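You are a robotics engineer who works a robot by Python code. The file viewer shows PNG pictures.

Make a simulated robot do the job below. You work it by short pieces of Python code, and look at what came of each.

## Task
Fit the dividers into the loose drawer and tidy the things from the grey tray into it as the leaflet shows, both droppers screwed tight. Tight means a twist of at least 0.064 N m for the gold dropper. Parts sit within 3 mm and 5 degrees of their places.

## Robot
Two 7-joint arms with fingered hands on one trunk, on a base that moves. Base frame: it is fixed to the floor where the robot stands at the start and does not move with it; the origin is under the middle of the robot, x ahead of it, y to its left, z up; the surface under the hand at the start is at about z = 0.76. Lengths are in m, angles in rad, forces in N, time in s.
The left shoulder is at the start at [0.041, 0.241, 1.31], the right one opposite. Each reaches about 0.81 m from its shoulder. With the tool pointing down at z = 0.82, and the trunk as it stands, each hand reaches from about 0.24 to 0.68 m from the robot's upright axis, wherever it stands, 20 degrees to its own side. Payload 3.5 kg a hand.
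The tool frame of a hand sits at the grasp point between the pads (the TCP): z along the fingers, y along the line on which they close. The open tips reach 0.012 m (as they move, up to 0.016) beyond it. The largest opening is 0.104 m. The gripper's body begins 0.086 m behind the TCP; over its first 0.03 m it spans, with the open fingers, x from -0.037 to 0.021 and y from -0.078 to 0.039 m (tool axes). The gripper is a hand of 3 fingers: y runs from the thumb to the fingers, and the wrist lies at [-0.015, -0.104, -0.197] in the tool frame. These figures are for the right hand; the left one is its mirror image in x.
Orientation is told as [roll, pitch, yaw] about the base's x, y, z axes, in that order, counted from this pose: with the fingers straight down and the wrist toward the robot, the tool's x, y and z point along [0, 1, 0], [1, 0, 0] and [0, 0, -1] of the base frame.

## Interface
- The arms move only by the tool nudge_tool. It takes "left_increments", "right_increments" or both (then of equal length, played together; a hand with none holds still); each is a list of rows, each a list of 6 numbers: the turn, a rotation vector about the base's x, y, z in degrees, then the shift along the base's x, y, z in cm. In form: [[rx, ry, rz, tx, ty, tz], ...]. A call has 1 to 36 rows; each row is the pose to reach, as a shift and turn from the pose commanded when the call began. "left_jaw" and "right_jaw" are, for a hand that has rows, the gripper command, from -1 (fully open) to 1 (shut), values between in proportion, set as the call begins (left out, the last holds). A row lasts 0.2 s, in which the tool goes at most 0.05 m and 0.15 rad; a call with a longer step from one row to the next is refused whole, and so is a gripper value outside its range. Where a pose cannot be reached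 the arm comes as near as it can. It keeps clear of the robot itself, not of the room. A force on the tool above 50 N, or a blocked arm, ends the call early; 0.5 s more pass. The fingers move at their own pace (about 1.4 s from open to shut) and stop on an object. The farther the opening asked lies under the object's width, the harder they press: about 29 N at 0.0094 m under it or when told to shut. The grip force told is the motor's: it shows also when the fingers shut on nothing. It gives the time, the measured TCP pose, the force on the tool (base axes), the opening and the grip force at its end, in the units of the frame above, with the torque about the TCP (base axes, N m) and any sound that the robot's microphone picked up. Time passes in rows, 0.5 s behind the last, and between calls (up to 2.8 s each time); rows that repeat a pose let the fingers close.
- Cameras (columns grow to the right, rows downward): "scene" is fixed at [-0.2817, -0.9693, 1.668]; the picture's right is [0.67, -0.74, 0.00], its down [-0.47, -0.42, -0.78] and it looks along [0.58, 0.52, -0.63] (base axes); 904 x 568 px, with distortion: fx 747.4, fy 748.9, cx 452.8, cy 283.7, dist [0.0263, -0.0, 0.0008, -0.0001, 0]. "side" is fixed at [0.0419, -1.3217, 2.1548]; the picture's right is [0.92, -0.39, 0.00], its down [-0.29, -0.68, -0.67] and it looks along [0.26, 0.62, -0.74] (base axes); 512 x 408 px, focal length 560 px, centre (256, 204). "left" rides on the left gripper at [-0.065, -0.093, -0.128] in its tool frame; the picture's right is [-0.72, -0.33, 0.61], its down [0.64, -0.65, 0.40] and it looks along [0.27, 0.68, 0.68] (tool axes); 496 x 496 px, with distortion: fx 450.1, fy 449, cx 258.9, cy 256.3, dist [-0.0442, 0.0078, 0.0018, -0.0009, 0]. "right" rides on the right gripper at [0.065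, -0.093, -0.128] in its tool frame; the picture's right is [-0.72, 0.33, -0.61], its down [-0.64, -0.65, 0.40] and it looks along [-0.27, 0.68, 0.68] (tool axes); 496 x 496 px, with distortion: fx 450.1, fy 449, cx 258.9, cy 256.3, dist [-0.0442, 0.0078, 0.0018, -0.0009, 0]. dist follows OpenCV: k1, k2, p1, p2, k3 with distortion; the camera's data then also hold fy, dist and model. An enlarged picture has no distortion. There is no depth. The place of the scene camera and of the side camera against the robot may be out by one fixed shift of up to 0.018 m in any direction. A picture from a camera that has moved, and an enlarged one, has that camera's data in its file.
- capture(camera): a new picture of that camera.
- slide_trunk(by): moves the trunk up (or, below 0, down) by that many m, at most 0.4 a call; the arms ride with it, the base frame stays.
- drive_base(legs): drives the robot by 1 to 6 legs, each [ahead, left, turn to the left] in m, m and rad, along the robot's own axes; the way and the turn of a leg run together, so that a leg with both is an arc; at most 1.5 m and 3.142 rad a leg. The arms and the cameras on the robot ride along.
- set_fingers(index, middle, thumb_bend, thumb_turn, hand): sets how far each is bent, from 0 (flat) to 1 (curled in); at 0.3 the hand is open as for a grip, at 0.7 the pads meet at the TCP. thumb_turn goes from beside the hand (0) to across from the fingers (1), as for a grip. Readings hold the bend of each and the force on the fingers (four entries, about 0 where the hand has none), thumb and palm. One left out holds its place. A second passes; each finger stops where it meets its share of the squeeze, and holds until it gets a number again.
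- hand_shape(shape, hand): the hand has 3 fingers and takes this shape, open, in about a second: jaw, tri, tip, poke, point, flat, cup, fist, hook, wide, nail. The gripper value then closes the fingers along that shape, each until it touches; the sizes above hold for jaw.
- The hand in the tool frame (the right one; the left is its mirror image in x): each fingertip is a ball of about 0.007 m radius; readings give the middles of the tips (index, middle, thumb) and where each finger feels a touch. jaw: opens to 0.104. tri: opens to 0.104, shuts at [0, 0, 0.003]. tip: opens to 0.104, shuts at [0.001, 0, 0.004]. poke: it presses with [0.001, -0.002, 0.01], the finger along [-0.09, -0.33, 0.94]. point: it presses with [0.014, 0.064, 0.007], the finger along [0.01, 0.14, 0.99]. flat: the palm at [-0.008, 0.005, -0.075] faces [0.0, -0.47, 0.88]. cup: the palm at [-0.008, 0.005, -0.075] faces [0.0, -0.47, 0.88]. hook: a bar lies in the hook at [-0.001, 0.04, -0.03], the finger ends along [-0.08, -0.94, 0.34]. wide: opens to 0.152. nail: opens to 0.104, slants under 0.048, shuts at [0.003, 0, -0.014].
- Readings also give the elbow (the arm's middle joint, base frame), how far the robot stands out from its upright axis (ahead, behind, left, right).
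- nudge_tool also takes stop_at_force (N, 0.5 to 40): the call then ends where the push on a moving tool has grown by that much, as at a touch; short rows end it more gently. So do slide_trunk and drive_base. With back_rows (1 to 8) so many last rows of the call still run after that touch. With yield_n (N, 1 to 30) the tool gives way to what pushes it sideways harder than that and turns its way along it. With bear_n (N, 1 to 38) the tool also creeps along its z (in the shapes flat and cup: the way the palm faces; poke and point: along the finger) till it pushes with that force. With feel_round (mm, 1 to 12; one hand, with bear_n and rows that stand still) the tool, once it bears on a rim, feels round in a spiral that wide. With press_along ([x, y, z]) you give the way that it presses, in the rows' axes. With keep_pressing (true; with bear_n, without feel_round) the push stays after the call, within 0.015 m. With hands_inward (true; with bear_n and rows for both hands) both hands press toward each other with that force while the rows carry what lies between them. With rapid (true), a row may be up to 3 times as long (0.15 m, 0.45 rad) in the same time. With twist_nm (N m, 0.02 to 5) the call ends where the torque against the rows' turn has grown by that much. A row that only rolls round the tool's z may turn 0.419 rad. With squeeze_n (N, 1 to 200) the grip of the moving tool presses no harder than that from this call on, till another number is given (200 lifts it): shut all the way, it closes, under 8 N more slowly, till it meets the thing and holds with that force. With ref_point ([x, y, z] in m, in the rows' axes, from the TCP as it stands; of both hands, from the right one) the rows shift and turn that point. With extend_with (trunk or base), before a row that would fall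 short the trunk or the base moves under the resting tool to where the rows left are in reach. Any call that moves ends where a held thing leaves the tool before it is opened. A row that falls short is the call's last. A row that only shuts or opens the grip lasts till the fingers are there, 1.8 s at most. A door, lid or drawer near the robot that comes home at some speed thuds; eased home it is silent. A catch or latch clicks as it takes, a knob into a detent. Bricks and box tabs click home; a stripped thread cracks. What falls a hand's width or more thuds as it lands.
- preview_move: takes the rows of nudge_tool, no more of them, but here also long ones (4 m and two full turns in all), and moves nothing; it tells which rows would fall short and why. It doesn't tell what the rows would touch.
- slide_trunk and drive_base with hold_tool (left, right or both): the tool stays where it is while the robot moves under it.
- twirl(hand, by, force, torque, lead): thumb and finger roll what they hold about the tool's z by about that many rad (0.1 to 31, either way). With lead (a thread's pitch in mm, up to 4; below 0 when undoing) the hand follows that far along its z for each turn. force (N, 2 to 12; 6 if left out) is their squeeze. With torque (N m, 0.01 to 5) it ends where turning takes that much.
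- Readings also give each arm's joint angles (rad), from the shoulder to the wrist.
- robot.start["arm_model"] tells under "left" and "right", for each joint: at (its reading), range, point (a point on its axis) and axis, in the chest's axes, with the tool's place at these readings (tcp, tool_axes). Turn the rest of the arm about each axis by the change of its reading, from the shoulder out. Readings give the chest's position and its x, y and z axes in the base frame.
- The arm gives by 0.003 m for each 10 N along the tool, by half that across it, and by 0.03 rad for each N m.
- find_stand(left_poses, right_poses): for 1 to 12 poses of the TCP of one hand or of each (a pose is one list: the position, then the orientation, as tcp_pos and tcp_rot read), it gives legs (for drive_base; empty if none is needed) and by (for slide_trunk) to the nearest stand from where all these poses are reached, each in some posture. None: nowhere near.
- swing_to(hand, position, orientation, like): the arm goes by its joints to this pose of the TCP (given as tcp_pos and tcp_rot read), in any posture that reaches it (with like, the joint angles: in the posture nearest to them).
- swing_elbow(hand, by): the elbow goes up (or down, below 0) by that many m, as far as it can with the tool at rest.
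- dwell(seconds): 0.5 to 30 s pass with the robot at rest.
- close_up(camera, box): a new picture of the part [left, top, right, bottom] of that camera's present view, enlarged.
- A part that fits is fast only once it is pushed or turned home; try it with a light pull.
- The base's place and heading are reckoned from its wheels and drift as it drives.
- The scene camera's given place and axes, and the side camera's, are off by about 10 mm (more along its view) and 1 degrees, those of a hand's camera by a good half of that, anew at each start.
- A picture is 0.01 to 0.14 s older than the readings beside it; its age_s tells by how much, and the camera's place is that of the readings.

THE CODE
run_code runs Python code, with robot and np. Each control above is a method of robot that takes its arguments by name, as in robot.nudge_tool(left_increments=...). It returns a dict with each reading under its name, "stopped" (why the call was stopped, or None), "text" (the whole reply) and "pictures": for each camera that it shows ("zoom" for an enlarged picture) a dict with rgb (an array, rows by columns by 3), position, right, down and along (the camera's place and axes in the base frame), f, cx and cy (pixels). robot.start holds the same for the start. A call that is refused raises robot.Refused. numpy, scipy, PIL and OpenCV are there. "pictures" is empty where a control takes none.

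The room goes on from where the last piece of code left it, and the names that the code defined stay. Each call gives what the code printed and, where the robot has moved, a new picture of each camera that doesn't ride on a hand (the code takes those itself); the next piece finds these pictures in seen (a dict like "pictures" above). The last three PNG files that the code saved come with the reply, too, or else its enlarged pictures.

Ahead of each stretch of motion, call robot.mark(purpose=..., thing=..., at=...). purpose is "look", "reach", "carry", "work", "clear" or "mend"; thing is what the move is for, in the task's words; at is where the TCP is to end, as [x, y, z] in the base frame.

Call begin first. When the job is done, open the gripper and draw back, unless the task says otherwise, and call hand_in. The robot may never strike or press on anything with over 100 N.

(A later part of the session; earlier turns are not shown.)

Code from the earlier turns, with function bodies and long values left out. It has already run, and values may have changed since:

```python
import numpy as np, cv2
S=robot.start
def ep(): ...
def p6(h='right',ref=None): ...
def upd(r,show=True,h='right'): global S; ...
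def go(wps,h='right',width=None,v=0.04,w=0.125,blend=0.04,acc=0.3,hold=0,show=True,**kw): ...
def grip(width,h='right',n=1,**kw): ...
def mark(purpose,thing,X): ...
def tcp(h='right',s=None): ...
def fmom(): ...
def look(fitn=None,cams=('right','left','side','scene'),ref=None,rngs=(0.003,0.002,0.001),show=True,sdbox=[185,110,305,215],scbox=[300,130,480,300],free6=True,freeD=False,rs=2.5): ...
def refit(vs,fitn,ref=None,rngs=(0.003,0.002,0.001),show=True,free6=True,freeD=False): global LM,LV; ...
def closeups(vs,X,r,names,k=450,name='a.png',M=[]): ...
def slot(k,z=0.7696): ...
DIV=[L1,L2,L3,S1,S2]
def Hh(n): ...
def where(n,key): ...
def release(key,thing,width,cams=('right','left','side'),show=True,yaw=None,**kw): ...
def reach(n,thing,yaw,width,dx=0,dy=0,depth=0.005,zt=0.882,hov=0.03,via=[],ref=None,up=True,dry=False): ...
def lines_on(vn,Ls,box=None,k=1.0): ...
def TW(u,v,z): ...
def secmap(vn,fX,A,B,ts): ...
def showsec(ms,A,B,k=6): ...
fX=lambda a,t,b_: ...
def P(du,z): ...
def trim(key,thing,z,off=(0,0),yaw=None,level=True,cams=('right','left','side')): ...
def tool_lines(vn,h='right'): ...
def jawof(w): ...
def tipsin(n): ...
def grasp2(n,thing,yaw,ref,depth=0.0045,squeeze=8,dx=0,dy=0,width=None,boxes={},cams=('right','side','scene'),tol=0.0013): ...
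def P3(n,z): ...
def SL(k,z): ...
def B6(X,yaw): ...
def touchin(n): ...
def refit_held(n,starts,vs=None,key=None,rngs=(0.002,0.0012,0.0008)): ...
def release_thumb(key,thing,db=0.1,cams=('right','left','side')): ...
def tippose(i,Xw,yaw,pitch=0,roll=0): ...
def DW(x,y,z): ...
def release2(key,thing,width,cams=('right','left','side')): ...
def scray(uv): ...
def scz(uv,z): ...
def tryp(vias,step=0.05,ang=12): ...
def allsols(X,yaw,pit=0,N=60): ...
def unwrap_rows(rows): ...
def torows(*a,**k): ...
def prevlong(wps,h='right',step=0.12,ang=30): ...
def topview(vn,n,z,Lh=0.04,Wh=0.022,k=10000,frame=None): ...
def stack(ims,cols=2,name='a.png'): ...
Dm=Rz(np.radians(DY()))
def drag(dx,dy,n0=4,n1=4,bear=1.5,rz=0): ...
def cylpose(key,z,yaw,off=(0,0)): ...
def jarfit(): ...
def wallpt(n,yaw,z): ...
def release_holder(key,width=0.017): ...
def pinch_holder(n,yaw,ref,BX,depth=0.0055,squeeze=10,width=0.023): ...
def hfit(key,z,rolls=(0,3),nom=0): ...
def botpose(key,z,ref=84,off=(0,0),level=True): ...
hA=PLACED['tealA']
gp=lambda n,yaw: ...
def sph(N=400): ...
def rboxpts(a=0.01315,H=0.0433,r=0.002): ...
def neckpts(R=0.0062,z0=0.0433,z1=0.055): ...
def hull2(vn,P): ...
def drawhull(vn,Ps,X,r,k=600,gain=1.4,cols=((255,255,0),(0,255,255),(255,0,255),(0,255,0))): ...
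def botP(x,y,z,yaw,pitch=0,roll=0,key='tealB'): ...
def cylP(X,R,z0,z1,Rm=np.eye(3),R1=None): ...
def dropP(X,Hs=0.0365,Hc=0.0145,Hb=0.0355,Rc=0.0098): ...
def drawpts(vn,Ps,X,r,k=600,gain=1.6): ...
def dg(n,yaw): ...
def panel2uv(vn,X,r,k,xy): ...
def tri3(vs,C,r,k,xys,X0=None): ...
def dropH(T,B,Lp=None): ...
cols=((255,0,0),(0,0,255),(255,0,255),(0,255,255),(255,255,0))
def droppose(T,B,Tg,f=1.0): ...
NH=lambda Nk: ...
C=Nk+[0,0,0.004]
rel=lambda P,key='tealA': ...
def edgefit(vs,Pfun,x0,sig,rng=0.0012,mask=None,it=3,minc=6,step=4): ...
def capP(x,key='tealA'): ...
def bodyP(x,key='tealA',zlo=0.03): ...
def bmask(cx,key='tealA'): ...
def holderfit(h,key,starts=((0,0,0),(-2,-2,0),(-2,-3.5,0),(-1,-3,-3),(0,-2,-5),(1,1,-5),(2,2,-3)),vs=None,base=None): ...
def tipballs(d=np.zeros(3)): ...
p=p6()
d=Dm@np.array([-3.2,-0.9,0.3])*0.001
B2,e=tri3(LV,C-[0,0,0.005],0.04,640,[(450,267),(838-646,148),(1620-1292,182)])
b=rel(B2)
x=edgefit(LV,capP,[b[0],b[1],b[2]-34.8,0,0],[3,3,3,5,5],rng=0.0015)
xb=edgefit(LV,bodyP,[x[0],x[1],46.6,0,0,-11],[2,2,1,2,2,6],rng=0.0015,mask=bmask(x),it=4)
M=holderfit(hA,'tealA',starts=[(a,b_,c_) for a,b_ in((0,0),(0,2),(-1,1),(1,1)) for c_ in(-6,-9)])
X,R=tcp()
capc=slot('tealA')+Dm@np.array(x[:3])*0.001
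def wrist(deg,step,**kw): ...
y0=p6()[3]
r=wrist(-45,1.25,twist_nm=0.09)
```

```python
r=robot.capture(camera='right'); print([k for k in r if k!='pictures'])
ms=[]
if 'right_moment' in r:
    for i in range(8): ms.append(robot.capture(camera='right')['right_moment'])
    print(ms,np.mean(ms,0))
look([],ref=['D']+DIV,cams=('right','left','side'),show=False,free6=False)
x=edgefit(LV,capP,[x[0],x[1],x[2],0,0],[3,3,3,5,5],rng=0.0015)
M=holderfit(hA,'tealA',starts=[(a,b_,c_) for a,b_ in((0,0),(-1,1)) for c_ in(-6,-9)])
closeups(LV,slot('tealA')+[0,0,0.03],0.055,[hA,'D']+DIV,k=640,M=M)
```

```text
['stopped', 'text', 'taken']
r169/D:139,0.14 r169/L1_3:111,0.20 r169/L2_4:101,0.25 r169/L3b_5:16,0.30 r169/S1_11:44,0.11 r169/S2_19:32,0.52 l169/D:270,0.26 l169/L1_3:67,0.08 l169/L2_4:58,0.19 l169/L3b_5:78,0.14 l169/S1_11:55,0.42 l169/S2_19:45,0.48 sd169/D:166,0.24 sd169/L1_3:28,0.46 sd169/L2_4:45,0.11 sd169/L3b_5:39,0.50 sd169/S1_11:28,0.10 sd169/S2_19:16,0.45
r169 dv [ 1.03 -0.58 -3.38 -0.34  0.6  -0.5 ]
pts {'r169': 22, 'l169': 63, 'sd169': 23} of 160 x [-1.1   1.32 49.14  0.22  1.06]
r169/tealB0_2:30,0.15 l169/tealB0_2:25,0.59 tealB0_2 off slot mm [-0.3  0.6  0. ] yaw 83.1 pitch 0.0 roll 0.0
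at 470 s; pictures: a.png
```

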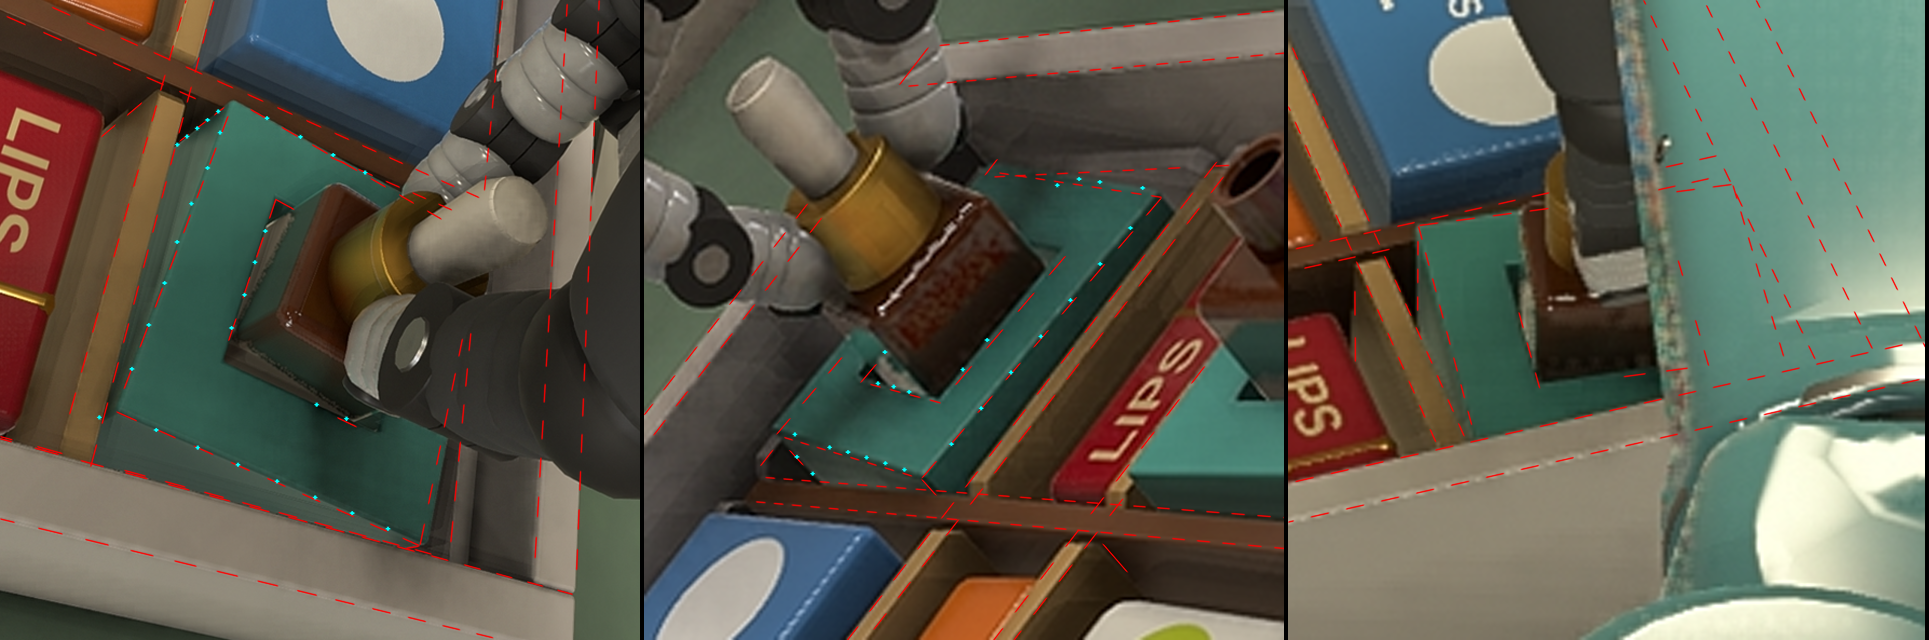

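```python
ms=[S['right_moment']]
for i in range(2):
    r=robot.dwell(seconds=0.5); upd(r); ms.append(r['right_moment'])
print(ms,np.mean(ms,0)); print([l for l in r['text'].split('\n') if 'moment' in l or 'mean' in l])
```

```text
t=471.0 right [ 0.6181 -0.0959  0.8301] [67.14  1.6   0.92] w=13.1 gf 16.6 F [0.8, -0.1, -0.1] M [0.02, 0.01, 0.11] elb [0.4793, -0.4477, 1.0431] stop: None
  | left_mean force: [0.47, -0.24, 0.2] | right_mean force: [1.84, -0.11, 0.22] | right_touch: [[0.0021, 0.0092, 0.004], -, [-0.0001, -0.0105, 0.0017]]
t=471.5 right [ 0.618  -0.0959  0.8301] [67.14  1.6   0.92] w=13.1 gf 16.6 F [1.7, -1.1, -0.6] M [0.01, 0.01, 0.13] elb [0.4793, -0.4477, 1.0431] stop: None
  | left_mean force: [-0.14, -0.13, 0.48] | right_mean force: [1.24, -1.06, 0.24] | right_touch: [[0.0019, 0.0092, 0.0039], -, [0.0005, -0.0098, 0.0022]]
[[0.05, 0.04, 0.11], [0.02, 0.01, 0.11], [0.01, 0.01, 0.13]] [0.0267 0.02   0.1167]
['left_mean force: [-0.14, -0.13, 0.48]', 'left_moment: [-0.03, 0.03, 0.0]', 'right_mean force: [1.24, -1.06, 0.24]', 'right_moment: [0.01, 0.01, 0.13]']
at 471 s; pictures: scene, side
```

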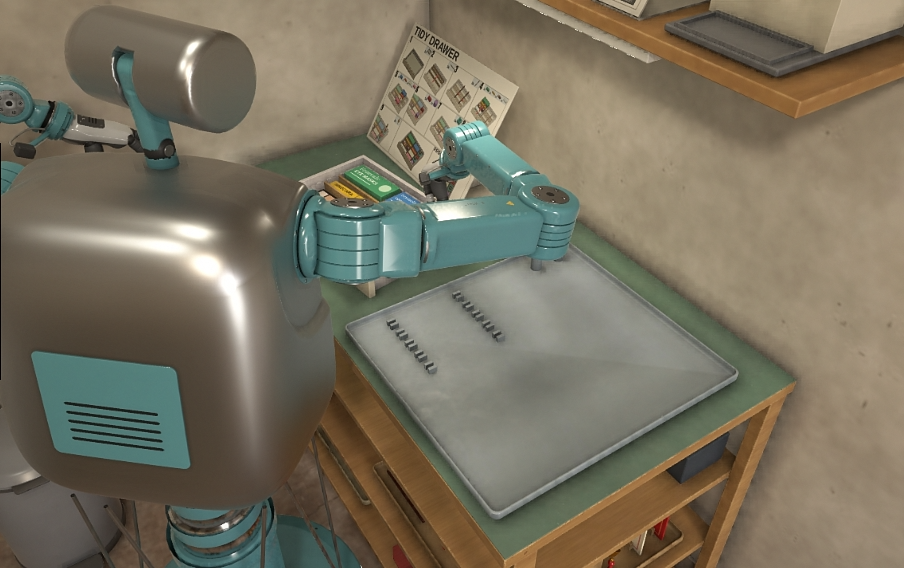

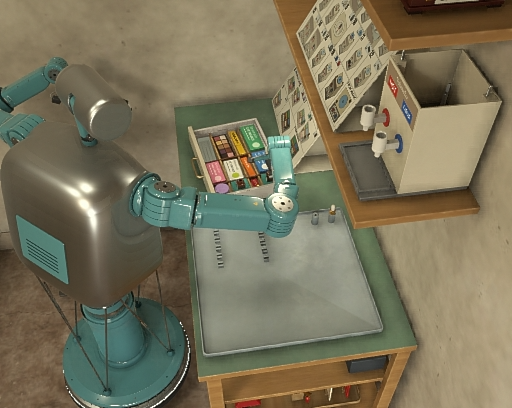

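```python
mark('work','teal holder',p6()[:3]+[0,0,-0.001])
def wrist(deg,step,d=(0,0,0),**kw):
    N=int(np.ceil(abs(deg)/step)); rows=[[0,0,deg*(i+1)/N]+[float(q*100*(i+1)/N) for q in d] for i in range(N)]
    r=robot.nudge_tool(right_increments=rows,**kw); upd(r); print('moment',r['right_moment'],'fingers',r['right_finger forces'],'tips',r['right_fingertips'],'touch',r.get('right_touch'), [l for l in r['text'].split('\n') if 'sound' in l or 'heard' in l]); return r
y0=p6()[3]
r=wrist(22,2.5,d=(0,-0.0003,-0.0009),twist_nm=0.16); print('turned',p6()[3]-y0)
look([],ref=['D']+DIV,cams=('right','left','side'),show=False,free6=False)
x=edgefit(LV,capP,[0,0.8,48.5,0,0],[3,3,3,5,5],rng=0.0015)
M=holderfit(hA,'tealA',starts=[(a,b_,c_) for a,b_ in((0,0),(-1,1),(1,-1)) for c_ in(-6,-3,0,2)])
xb=edgefit(LV,bodyP,[x[0],x[1],46.6,0,0,4],[1,1,1,1,1,6],rng=0.0015,mask=bmask(x),it=4)
closeups(LV,slot('tealA')+[0,0,0.03],0.055,[hA,'D']+DIV,k=640,M=M)
stack([drawhull(v,capP(x)+bodyP(xb),C-[0,0,0.005],0.035,k=640,gain=1.3,cols=((255,0,0),(0,0,255),(0,255,255))) for v in LV],3,name='b.png')
```

```text
t=473.6 right [ 0.6163 -0.0953  0.8308] [88.91  1.2   0.92] w=13.3 gf 16.0 F [1.2, 1.1, 1.1] M [0.04, -0.03, 0.02] elb [0.4809, -0.4283, 1.036] stop: None
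  | right_touch: [[0.0021, 0.0089, 0.0039], -, [0.0041, -0.0098, 0.0025]] | right joints allow a turn about the tool's z of: [3.491, -1.222]
moment [0.04, -0.03, 0.02] fingers [14.6, 0.0, 0.0, 0.0, 13.8, 0.0] tips [[0.0005, 0.0129, 0.004], [-0.0094, -0.002, -0.0581], [0.0043, -0.0137, 0.0027]] touch [[0.0021, 0.0089, 0.0039], None, [0.0041, -0.0098, 0.0025]] []
turned 21.77239621497131
r170/D:127,0.20 r170/L1_3:125,0.16 r170/L2_4:121,0.22 r170/L3b_5:65,0.15 r170/S1_11:48,0.12 r170/S2_19:40,0.34 l170/D:270,0.26 l170/L1_3:67,0.08 l170/L2_4:59,0.20 l170/L3b_5:78,0.13 l170/S1_11:55,0.43 l170/S2_19:48,0.38 sd170/D:174,0.24 sd170/L1_3:43,0.33 sd170/L2_4:43,0.11 sd170/L3b_5:39,0.53 sd170/S1_11:31,0.12 sd170/S2_19:17,0.41
r170 dv [ 2.41 -2.79 -2.74 -0.47  1.3  -1.02]
pts {'r170': 10, 'l170': 27, 'sd170': 14} of 92 x [ 0.76  1.37 48.11  2.82 -2.69]
r170/tealB0_2:29,0.12 l170/tealB0_2:26,0.30 tealB0_2 off slot mm [-0.9  0.6  0. ] yaw 87.3 pitch 0.0 roll 0.0
pts {'r170': 9, 'l170': 7, 'sd170': 9} of 33 x [-0.08  1.68 47.18 -4.18 -4.81  5.52]
at 474 s; pictures: scene, side, a.png, b.png
```

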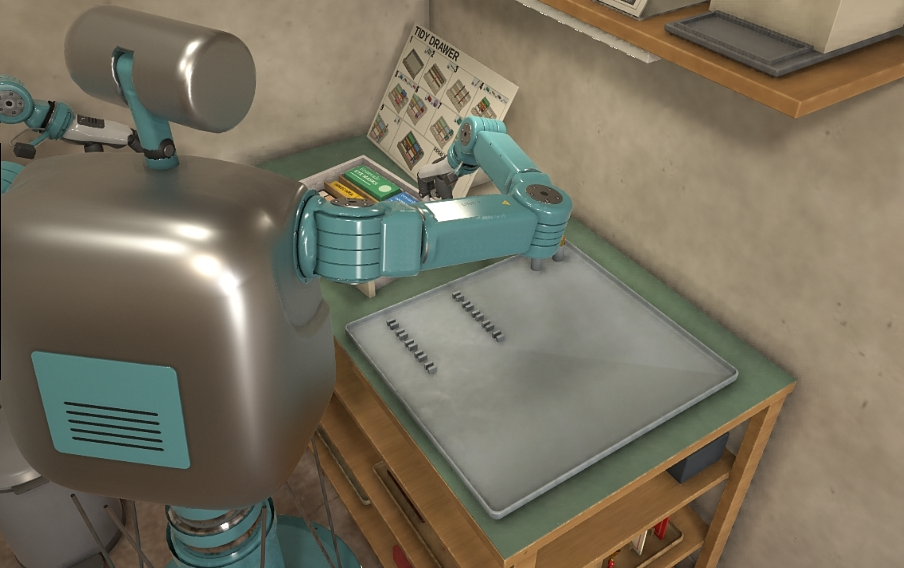

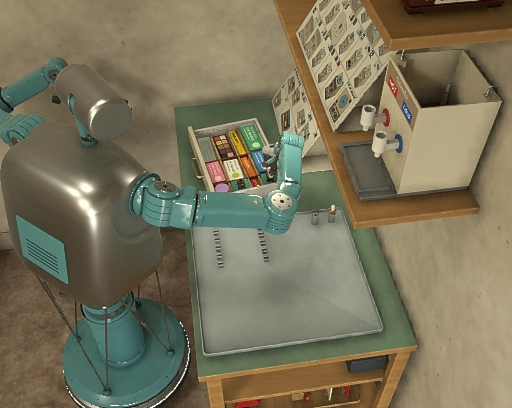

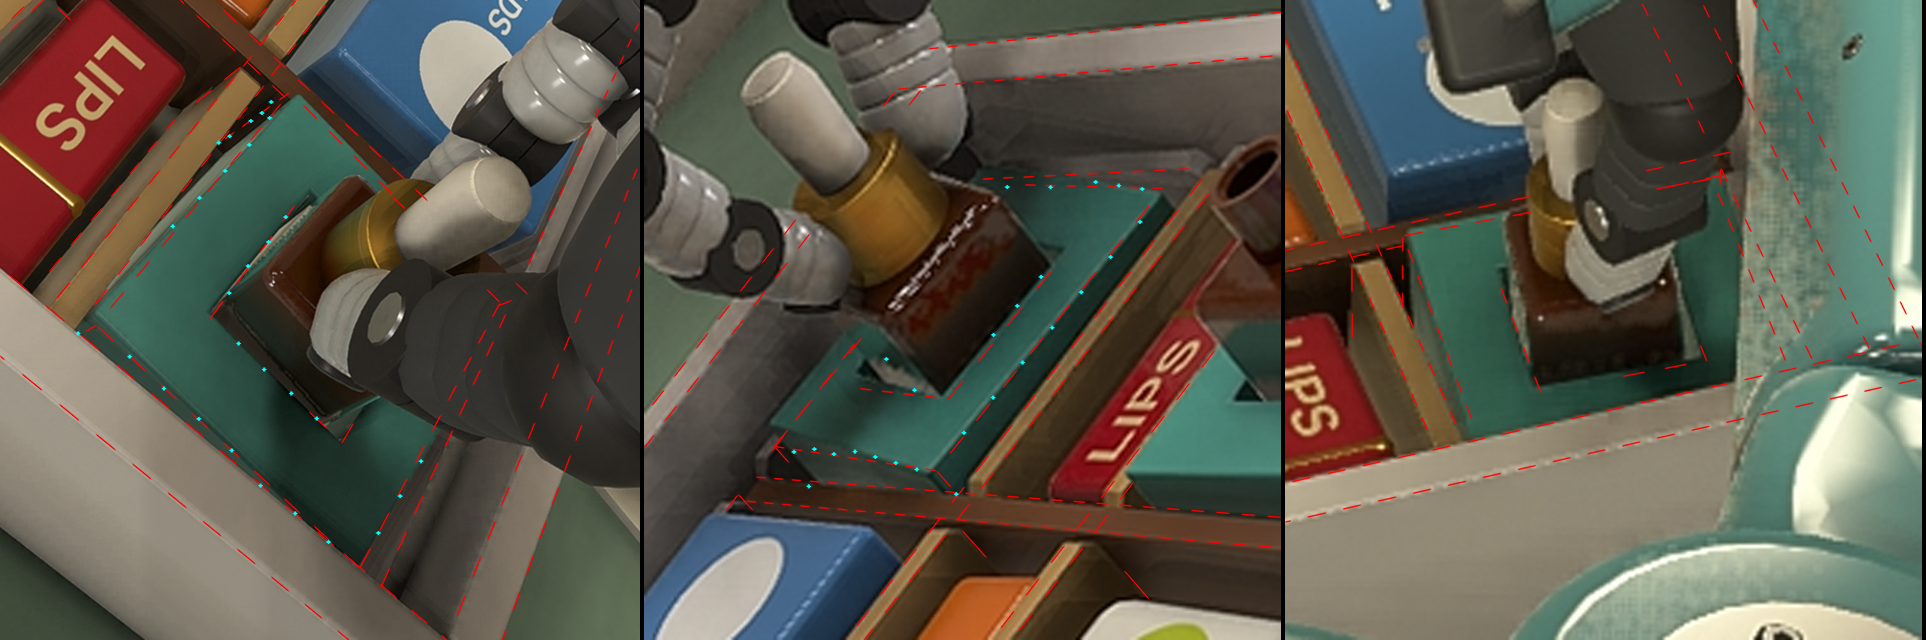

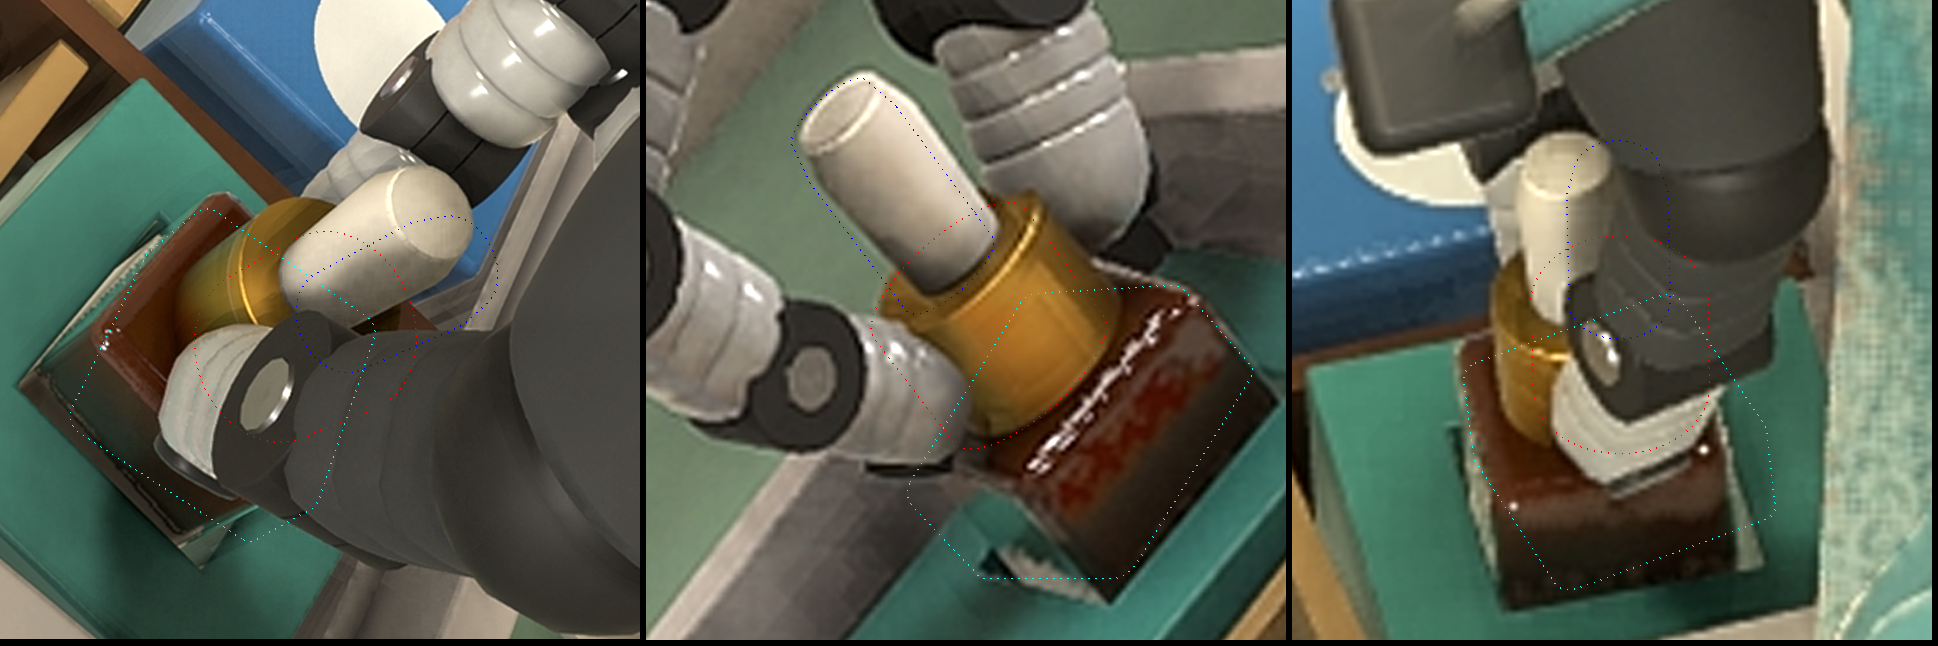

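```python
p=p6(); mark('mend','bottle',p[:3]+[0.0015,0,-0.001])
rows=[[0,0,0,0.05*(i+1),0,-0.03*(i+1)] for i in range(3)]+[[0,0,0,0.15,0,-0.09]]*2
r=robot.nudge_tool(right_increments=rows,right_jaw=1,squeeze_n=6); upd(r); fmom(); print(r['right_moment'])
def status(key,h,x0,yb=0,starts=None):
    global LM
    look([],ref=['D']+DIV,cams=('right','left','side'),show=False,free6=False)
    Cc=slot(key)+[0,0,0.055]
    stack([drawhull(v,capP([0,0,48.5,0,0],key)+bodyP([0,0,46.6,0,0,0],key),Cc-[0,0,0.005],0.048,k=640,gain=1.3,cols=((255,0,0),(0,0,255),(0,255,255))) for v in LV],3,name='b.png')
status('tealA',hA,None)
```

```text
t=474.8 right [ 0.6182 -0.0961  0.8296] [88.68  1.32  0.92] w=15.2 gf 5.5 F [-0.6, -0.8, 2.0] M [-0.03, -0.01, -0.02] elb [0.4798, -0.4266, 1.0382] stop: None
  | left_mean force: [-0.12, -0.07, -0.31] | right_mean force: [0.24, 0.0, 1.84] | right_touch: [[0.0006, 0.0099, 0.0035], -, [0.0021, -0.0101, 0.0031]] | right joints allow a turn about the tool's z of: [3.491, -1.222]
fingers [5.7, 0.0, 0.1, 0.0, 5.9, 0.1] touch [[0.0006, 0.0099, 0.0035], None, [0.0021, -0.0101, 0.0031]] tips [[0.0006, 0.014, 0.003], [-0.0094, -0.002, -0.0581], [0.0028, -0.0147, 0.0038]] moment None
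[-0.03, -0.01, -0.02]
r171/D:127,0.20 r171/L1_3:125,0.13 r171/L2_4:121,0.21 r171/L3b_5:61,0.16 r171/S1_11:46,0.10 r171/S2_19:40,0.33 l171/D:277,0.26 l171/L1_3:67,0.09 l171/L2_4:58,0.20 l171/L3b_5:77,0.14 l171/S1_11:55,0.43 l171/S2_19:47,0.42 sd171/D:174,0.24 sd171/L1_3:44,0.32 sd171/L2_4:43,0.11 sd171/L3b_5:39,0.52 sd171/S1_11:31,0.12 sd171/S2_19:17,0.44
r171 dv [ 1.32 -3.17 -2.84 -0.74  1.96 -0.5 ]
at 475 s; pictures: scene, side, b.png
```

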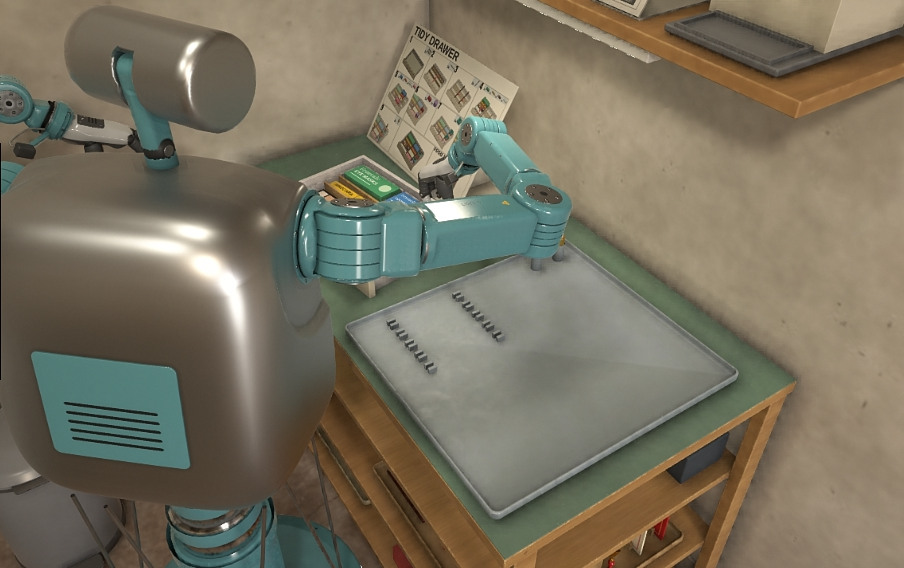

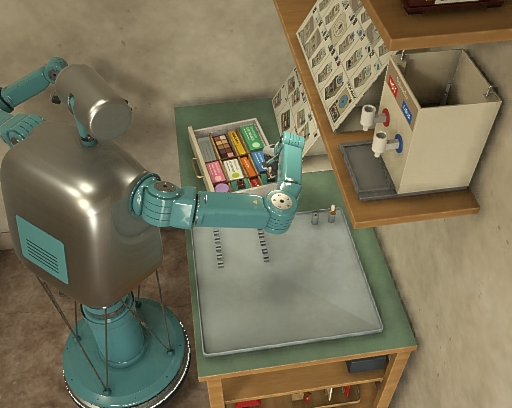

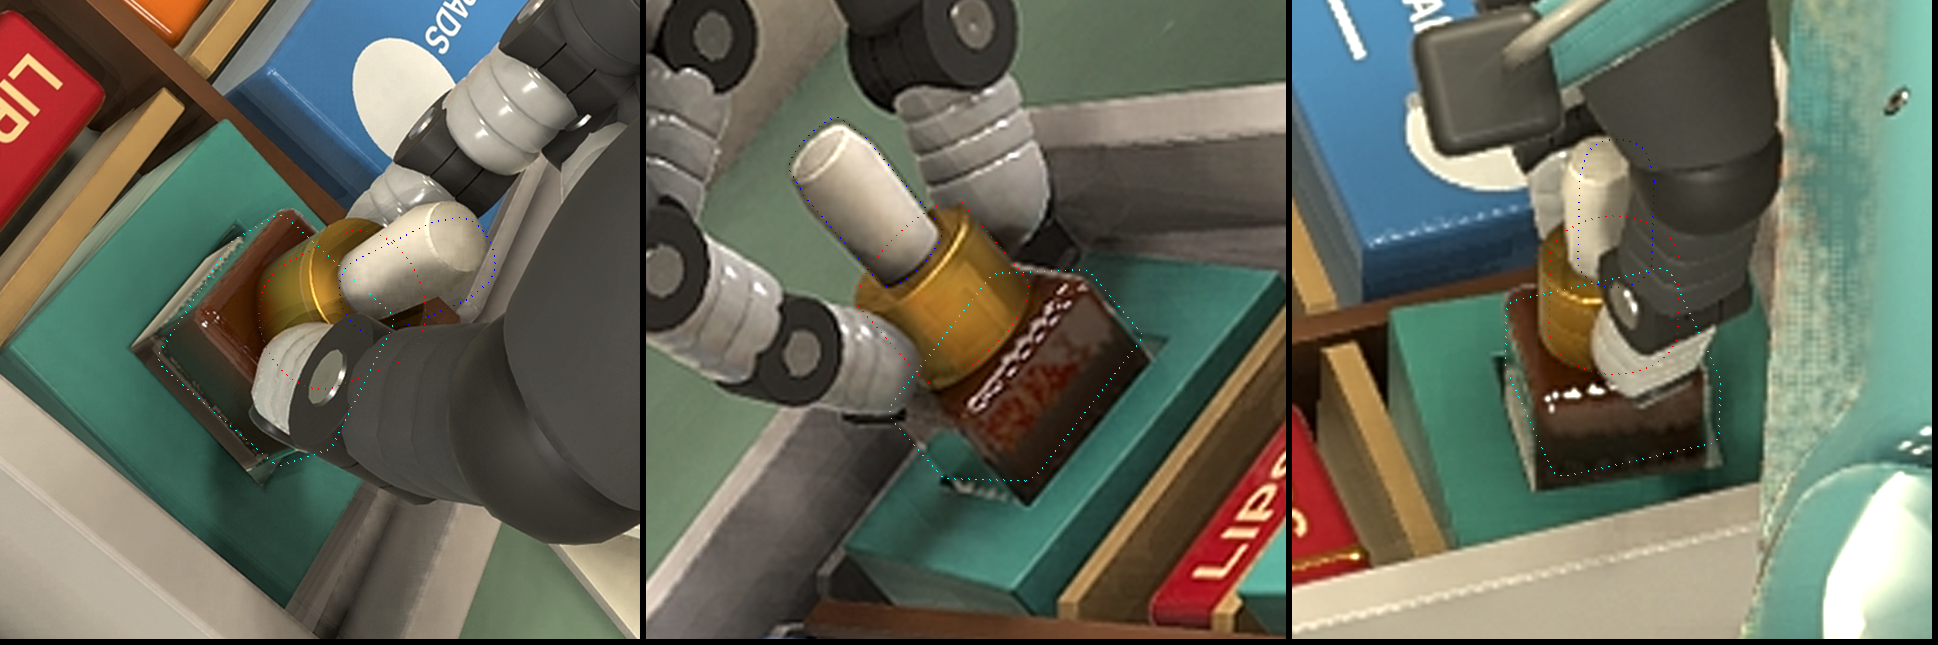

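```python
mark('work','teal holder',p6()[:3])
y0=p6()[3]
r=wrist(17,2.0,d=(0.0008,0,0.0002),twist_nm=0.035); print('turned',p6()[3]-y0)
def status(key,h,starts):
    global LM,x,xb
    look([],ref=['D']+DIV,cams=('right','left','side'),show=False,free6=False)
    Cc=slot(key)+[0,0,0.055]
    best=[]
    for s0 in ([0,0],[-2,0],[2,0],[0,2],[0,-2]):
        best.append(edgefit(LV,lambda y:capP(y,key),[s0[0],s0[1],48.5,0,0],[3,3,3,5,5],rng=0.0015)) if s0==[0,0] else None
    x=best[0]
    M=holderfit(h,key,starts=starts)
    closeups(LV,slot(key)+[0,0,0.03],0.055,[h,'D']+DIV,k=640,M=M)
    stack([topview(v,None,z,0.04,0.04,8000,frame=(Dm,slot(key))) for z in (0.046,) for v in LV],3,name='b.png')
status('tealA',hA,[(a,b_,c_) for a,b_ in((0,0),(-1,1),(1,-1)) for c_ in(-6,-3,0,2)])
```

```text
t=477.1 right [ 0.6184 -0.096   0.8307] [105.93   1.32   0.86] w=13.7 gf 3.4 F [-0.3, -0.3, 0.5] M [0.02, 0.02, -0.02] elb [0.4861, -0.3999, 1.0361] stop: None
  | right_touch: [[0.0011, 0.0105, 0.0038], -, [0.0019, -0.0086, 0.0034]] | right joints allow a turn about the tool's z of: [3.84, -0.873]
moment [0.02, 0.02, -0.02] fingers [3.7, 0.0, 0.0, 0.1, 3.0, 0.0] tips [[0.001, 0.0157, 0.0044], [-0.0084, -0.0026, -0.0555], [0.0013, -0.0155, 0.0032]] touch [[0.0011, 0.0105, 0.0038], None, [0.0019, -0.0086, 0.0034]] []
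turned 17.412984441644767
r172/D:160,0.22 r172/L1_3:61,0.20 r172/L2_4:121,0.16 r172/L3b_5:83,0.25 r172/S1_11:45,0.14 r172/S2_19:51,0.32 l172/D:275,0.25 l172/L1_3:67,0.09 l172/L2_4:57,0.19 l172/L3b_5:76,0.14 l172/S1_11:54,0.45 l172/S2_19:48,0.41 sd172/D:173,0.24 sd172/L1_3:44,0.33 sd172/L2_4:40,0.11 sd172/L3b_5:37,0.52 sd172/S1_11:31,0.12 sd172/S2_19:10,0.41
r172 dv [ 0.19 -1.93 -3.4  -0.93  1.62 -1.02]
pts {'r172': 61, 'l172': 74, 'sd172': 46} of 242 x [-0.07  0.19 48.46  0.04  0.25]
r172/tealB0_2:32,0.17 l172/tealB0_2:31,0.18 tealB0_2 off slot mm [-0.1 -0.1  0. ] yaw 95.6 pitch 0.0 roll 0.0
at 477 s; pictures: scene, side, a.png, b.png
```

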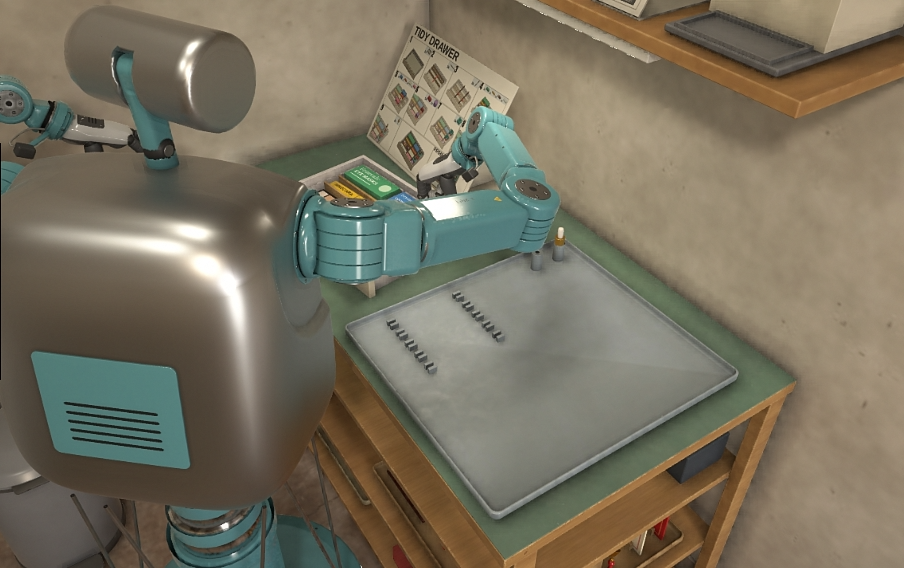

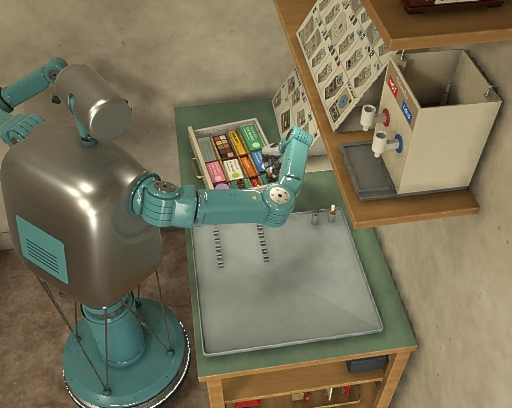

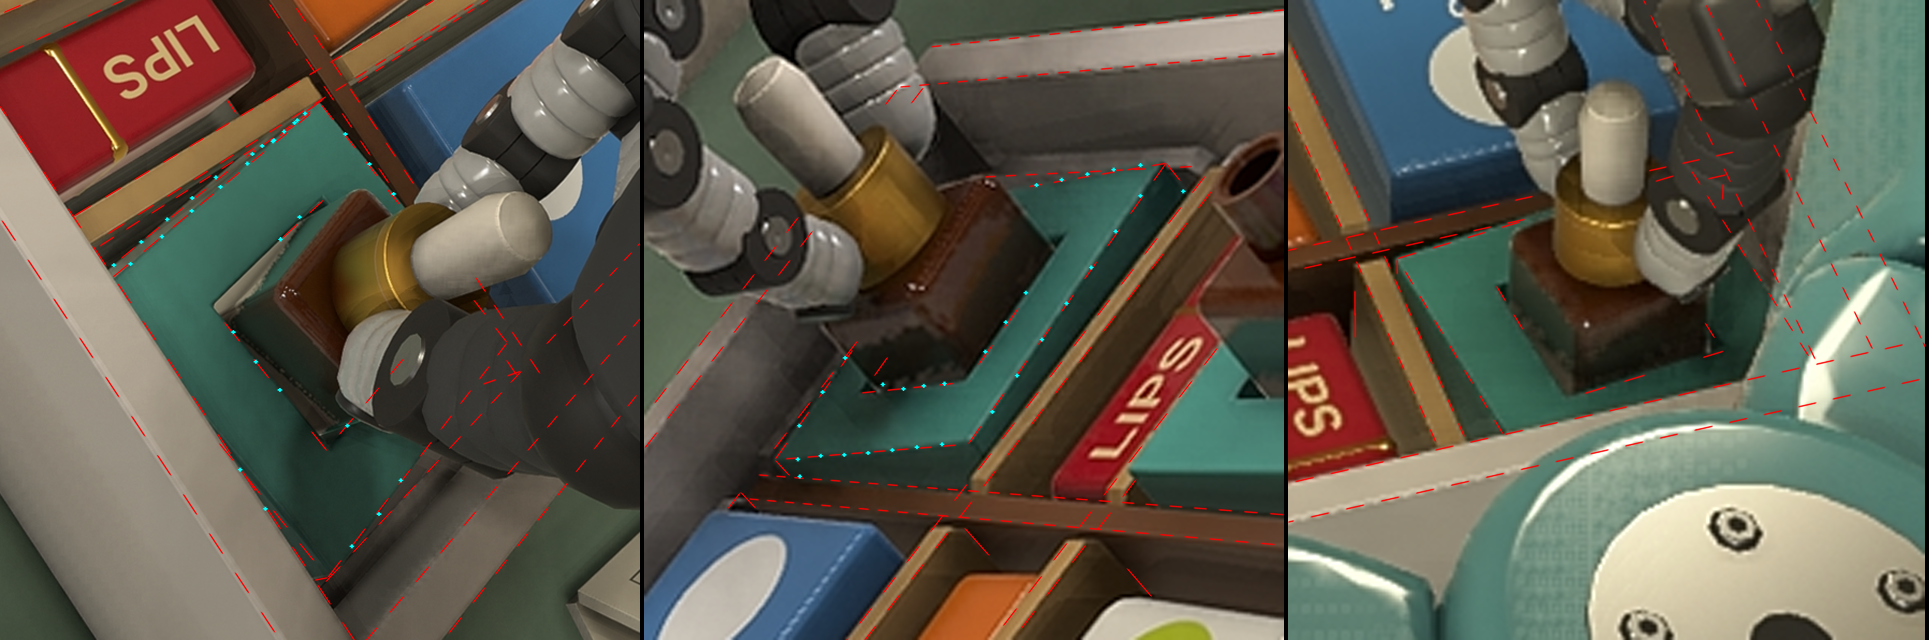

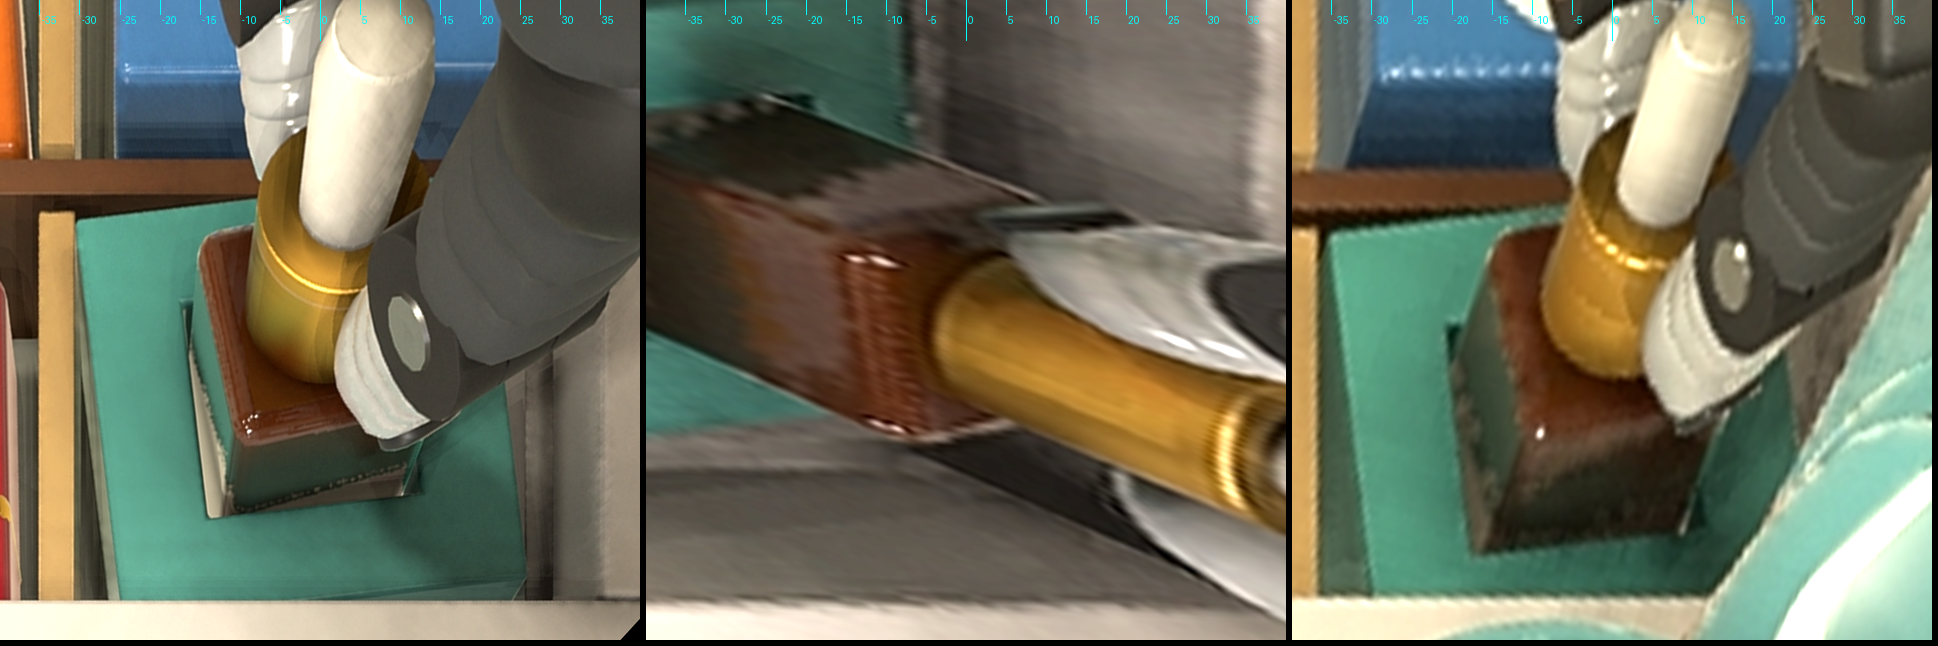

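```python
y0=p6()[3]
r=wrist(-19.5,2.5,d=(0,0,-0.0003)); print('turned',p6()[3]-y0)
status('tealA',hA,[(a,b_,c_) for a,b_ in((0,0),(-1,1),(1,-1)) for c_ in(-3,0,2,5)])
```

```text
t=479.1 right [ 0.6198 -0.0973  0.8286] [86.39  1.38  1.03] w=15.0 gf 3.9 F [0.1, -0.5, 0.3] M [0.02, 0.02, 0.02] elb [0.4848, -0.4279, 1.0373] stop: None
  | right_touch: [[0.0008, 0.0094, 0.0042], -, [0.0004, -0.0103, 0.0029]] | right joints allow a turn about the tool's z of: [3.491, -1.222]
moment [0.02, 0.02, 0.02] fingers [4.4, 0.1, 0.0, 0.1, 4.4, 0.0] tips [[0.0013, 0.0141, 0.0049], [-0.0084, -0.0026, -0.0555], [-0.0004, -0.0147, 0.0028]] touch [[0.0008, 0.0094, 0.0042], None, [0.0004, -0.0103, 0.0029]] []
turned -19.340737936043695
r173/D:134,0.21 r173/L1_3:126,0.14 r173/L2_4:121,0.20 r173/L3b_5:51,0.18 r173/S1_11:46,0.12 r173/S2_19:42,0.36 l173/D:278,0.26 l173/L1_3:67,0.08 l173/L2_4:58,0.20 l173/L3b_5:76,0.14 l173/S1_11:55,0.45 l173/S2_19:47,0.43 sd173/D:175,0.24 sd173/L1_3:43,0.32 sd173/L2_4:43,0.11 sd173/L3b_5:39,0.52 sd173/S1_11:31,0.12 sd173/S2_19:17,0.45
r173 dv [-0.05 -3.89 -2.79 -1.98  1.67 -1.72]
pts {'r173': 51, 'l173': 68, 'sd173': 27} of 225 x [ 1.02  0.27 48.48  0.87 -0.42]
r173/tealB0_2:29,0.18 l173/tealB0_2:29,0.20 tealB0_2 off slot mm [ 0.6 -0.   0. ] yaw 95.1 pitch 0.0 roll 0.0
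at 479 s; pictures: scene, side, a.png, b.png
```

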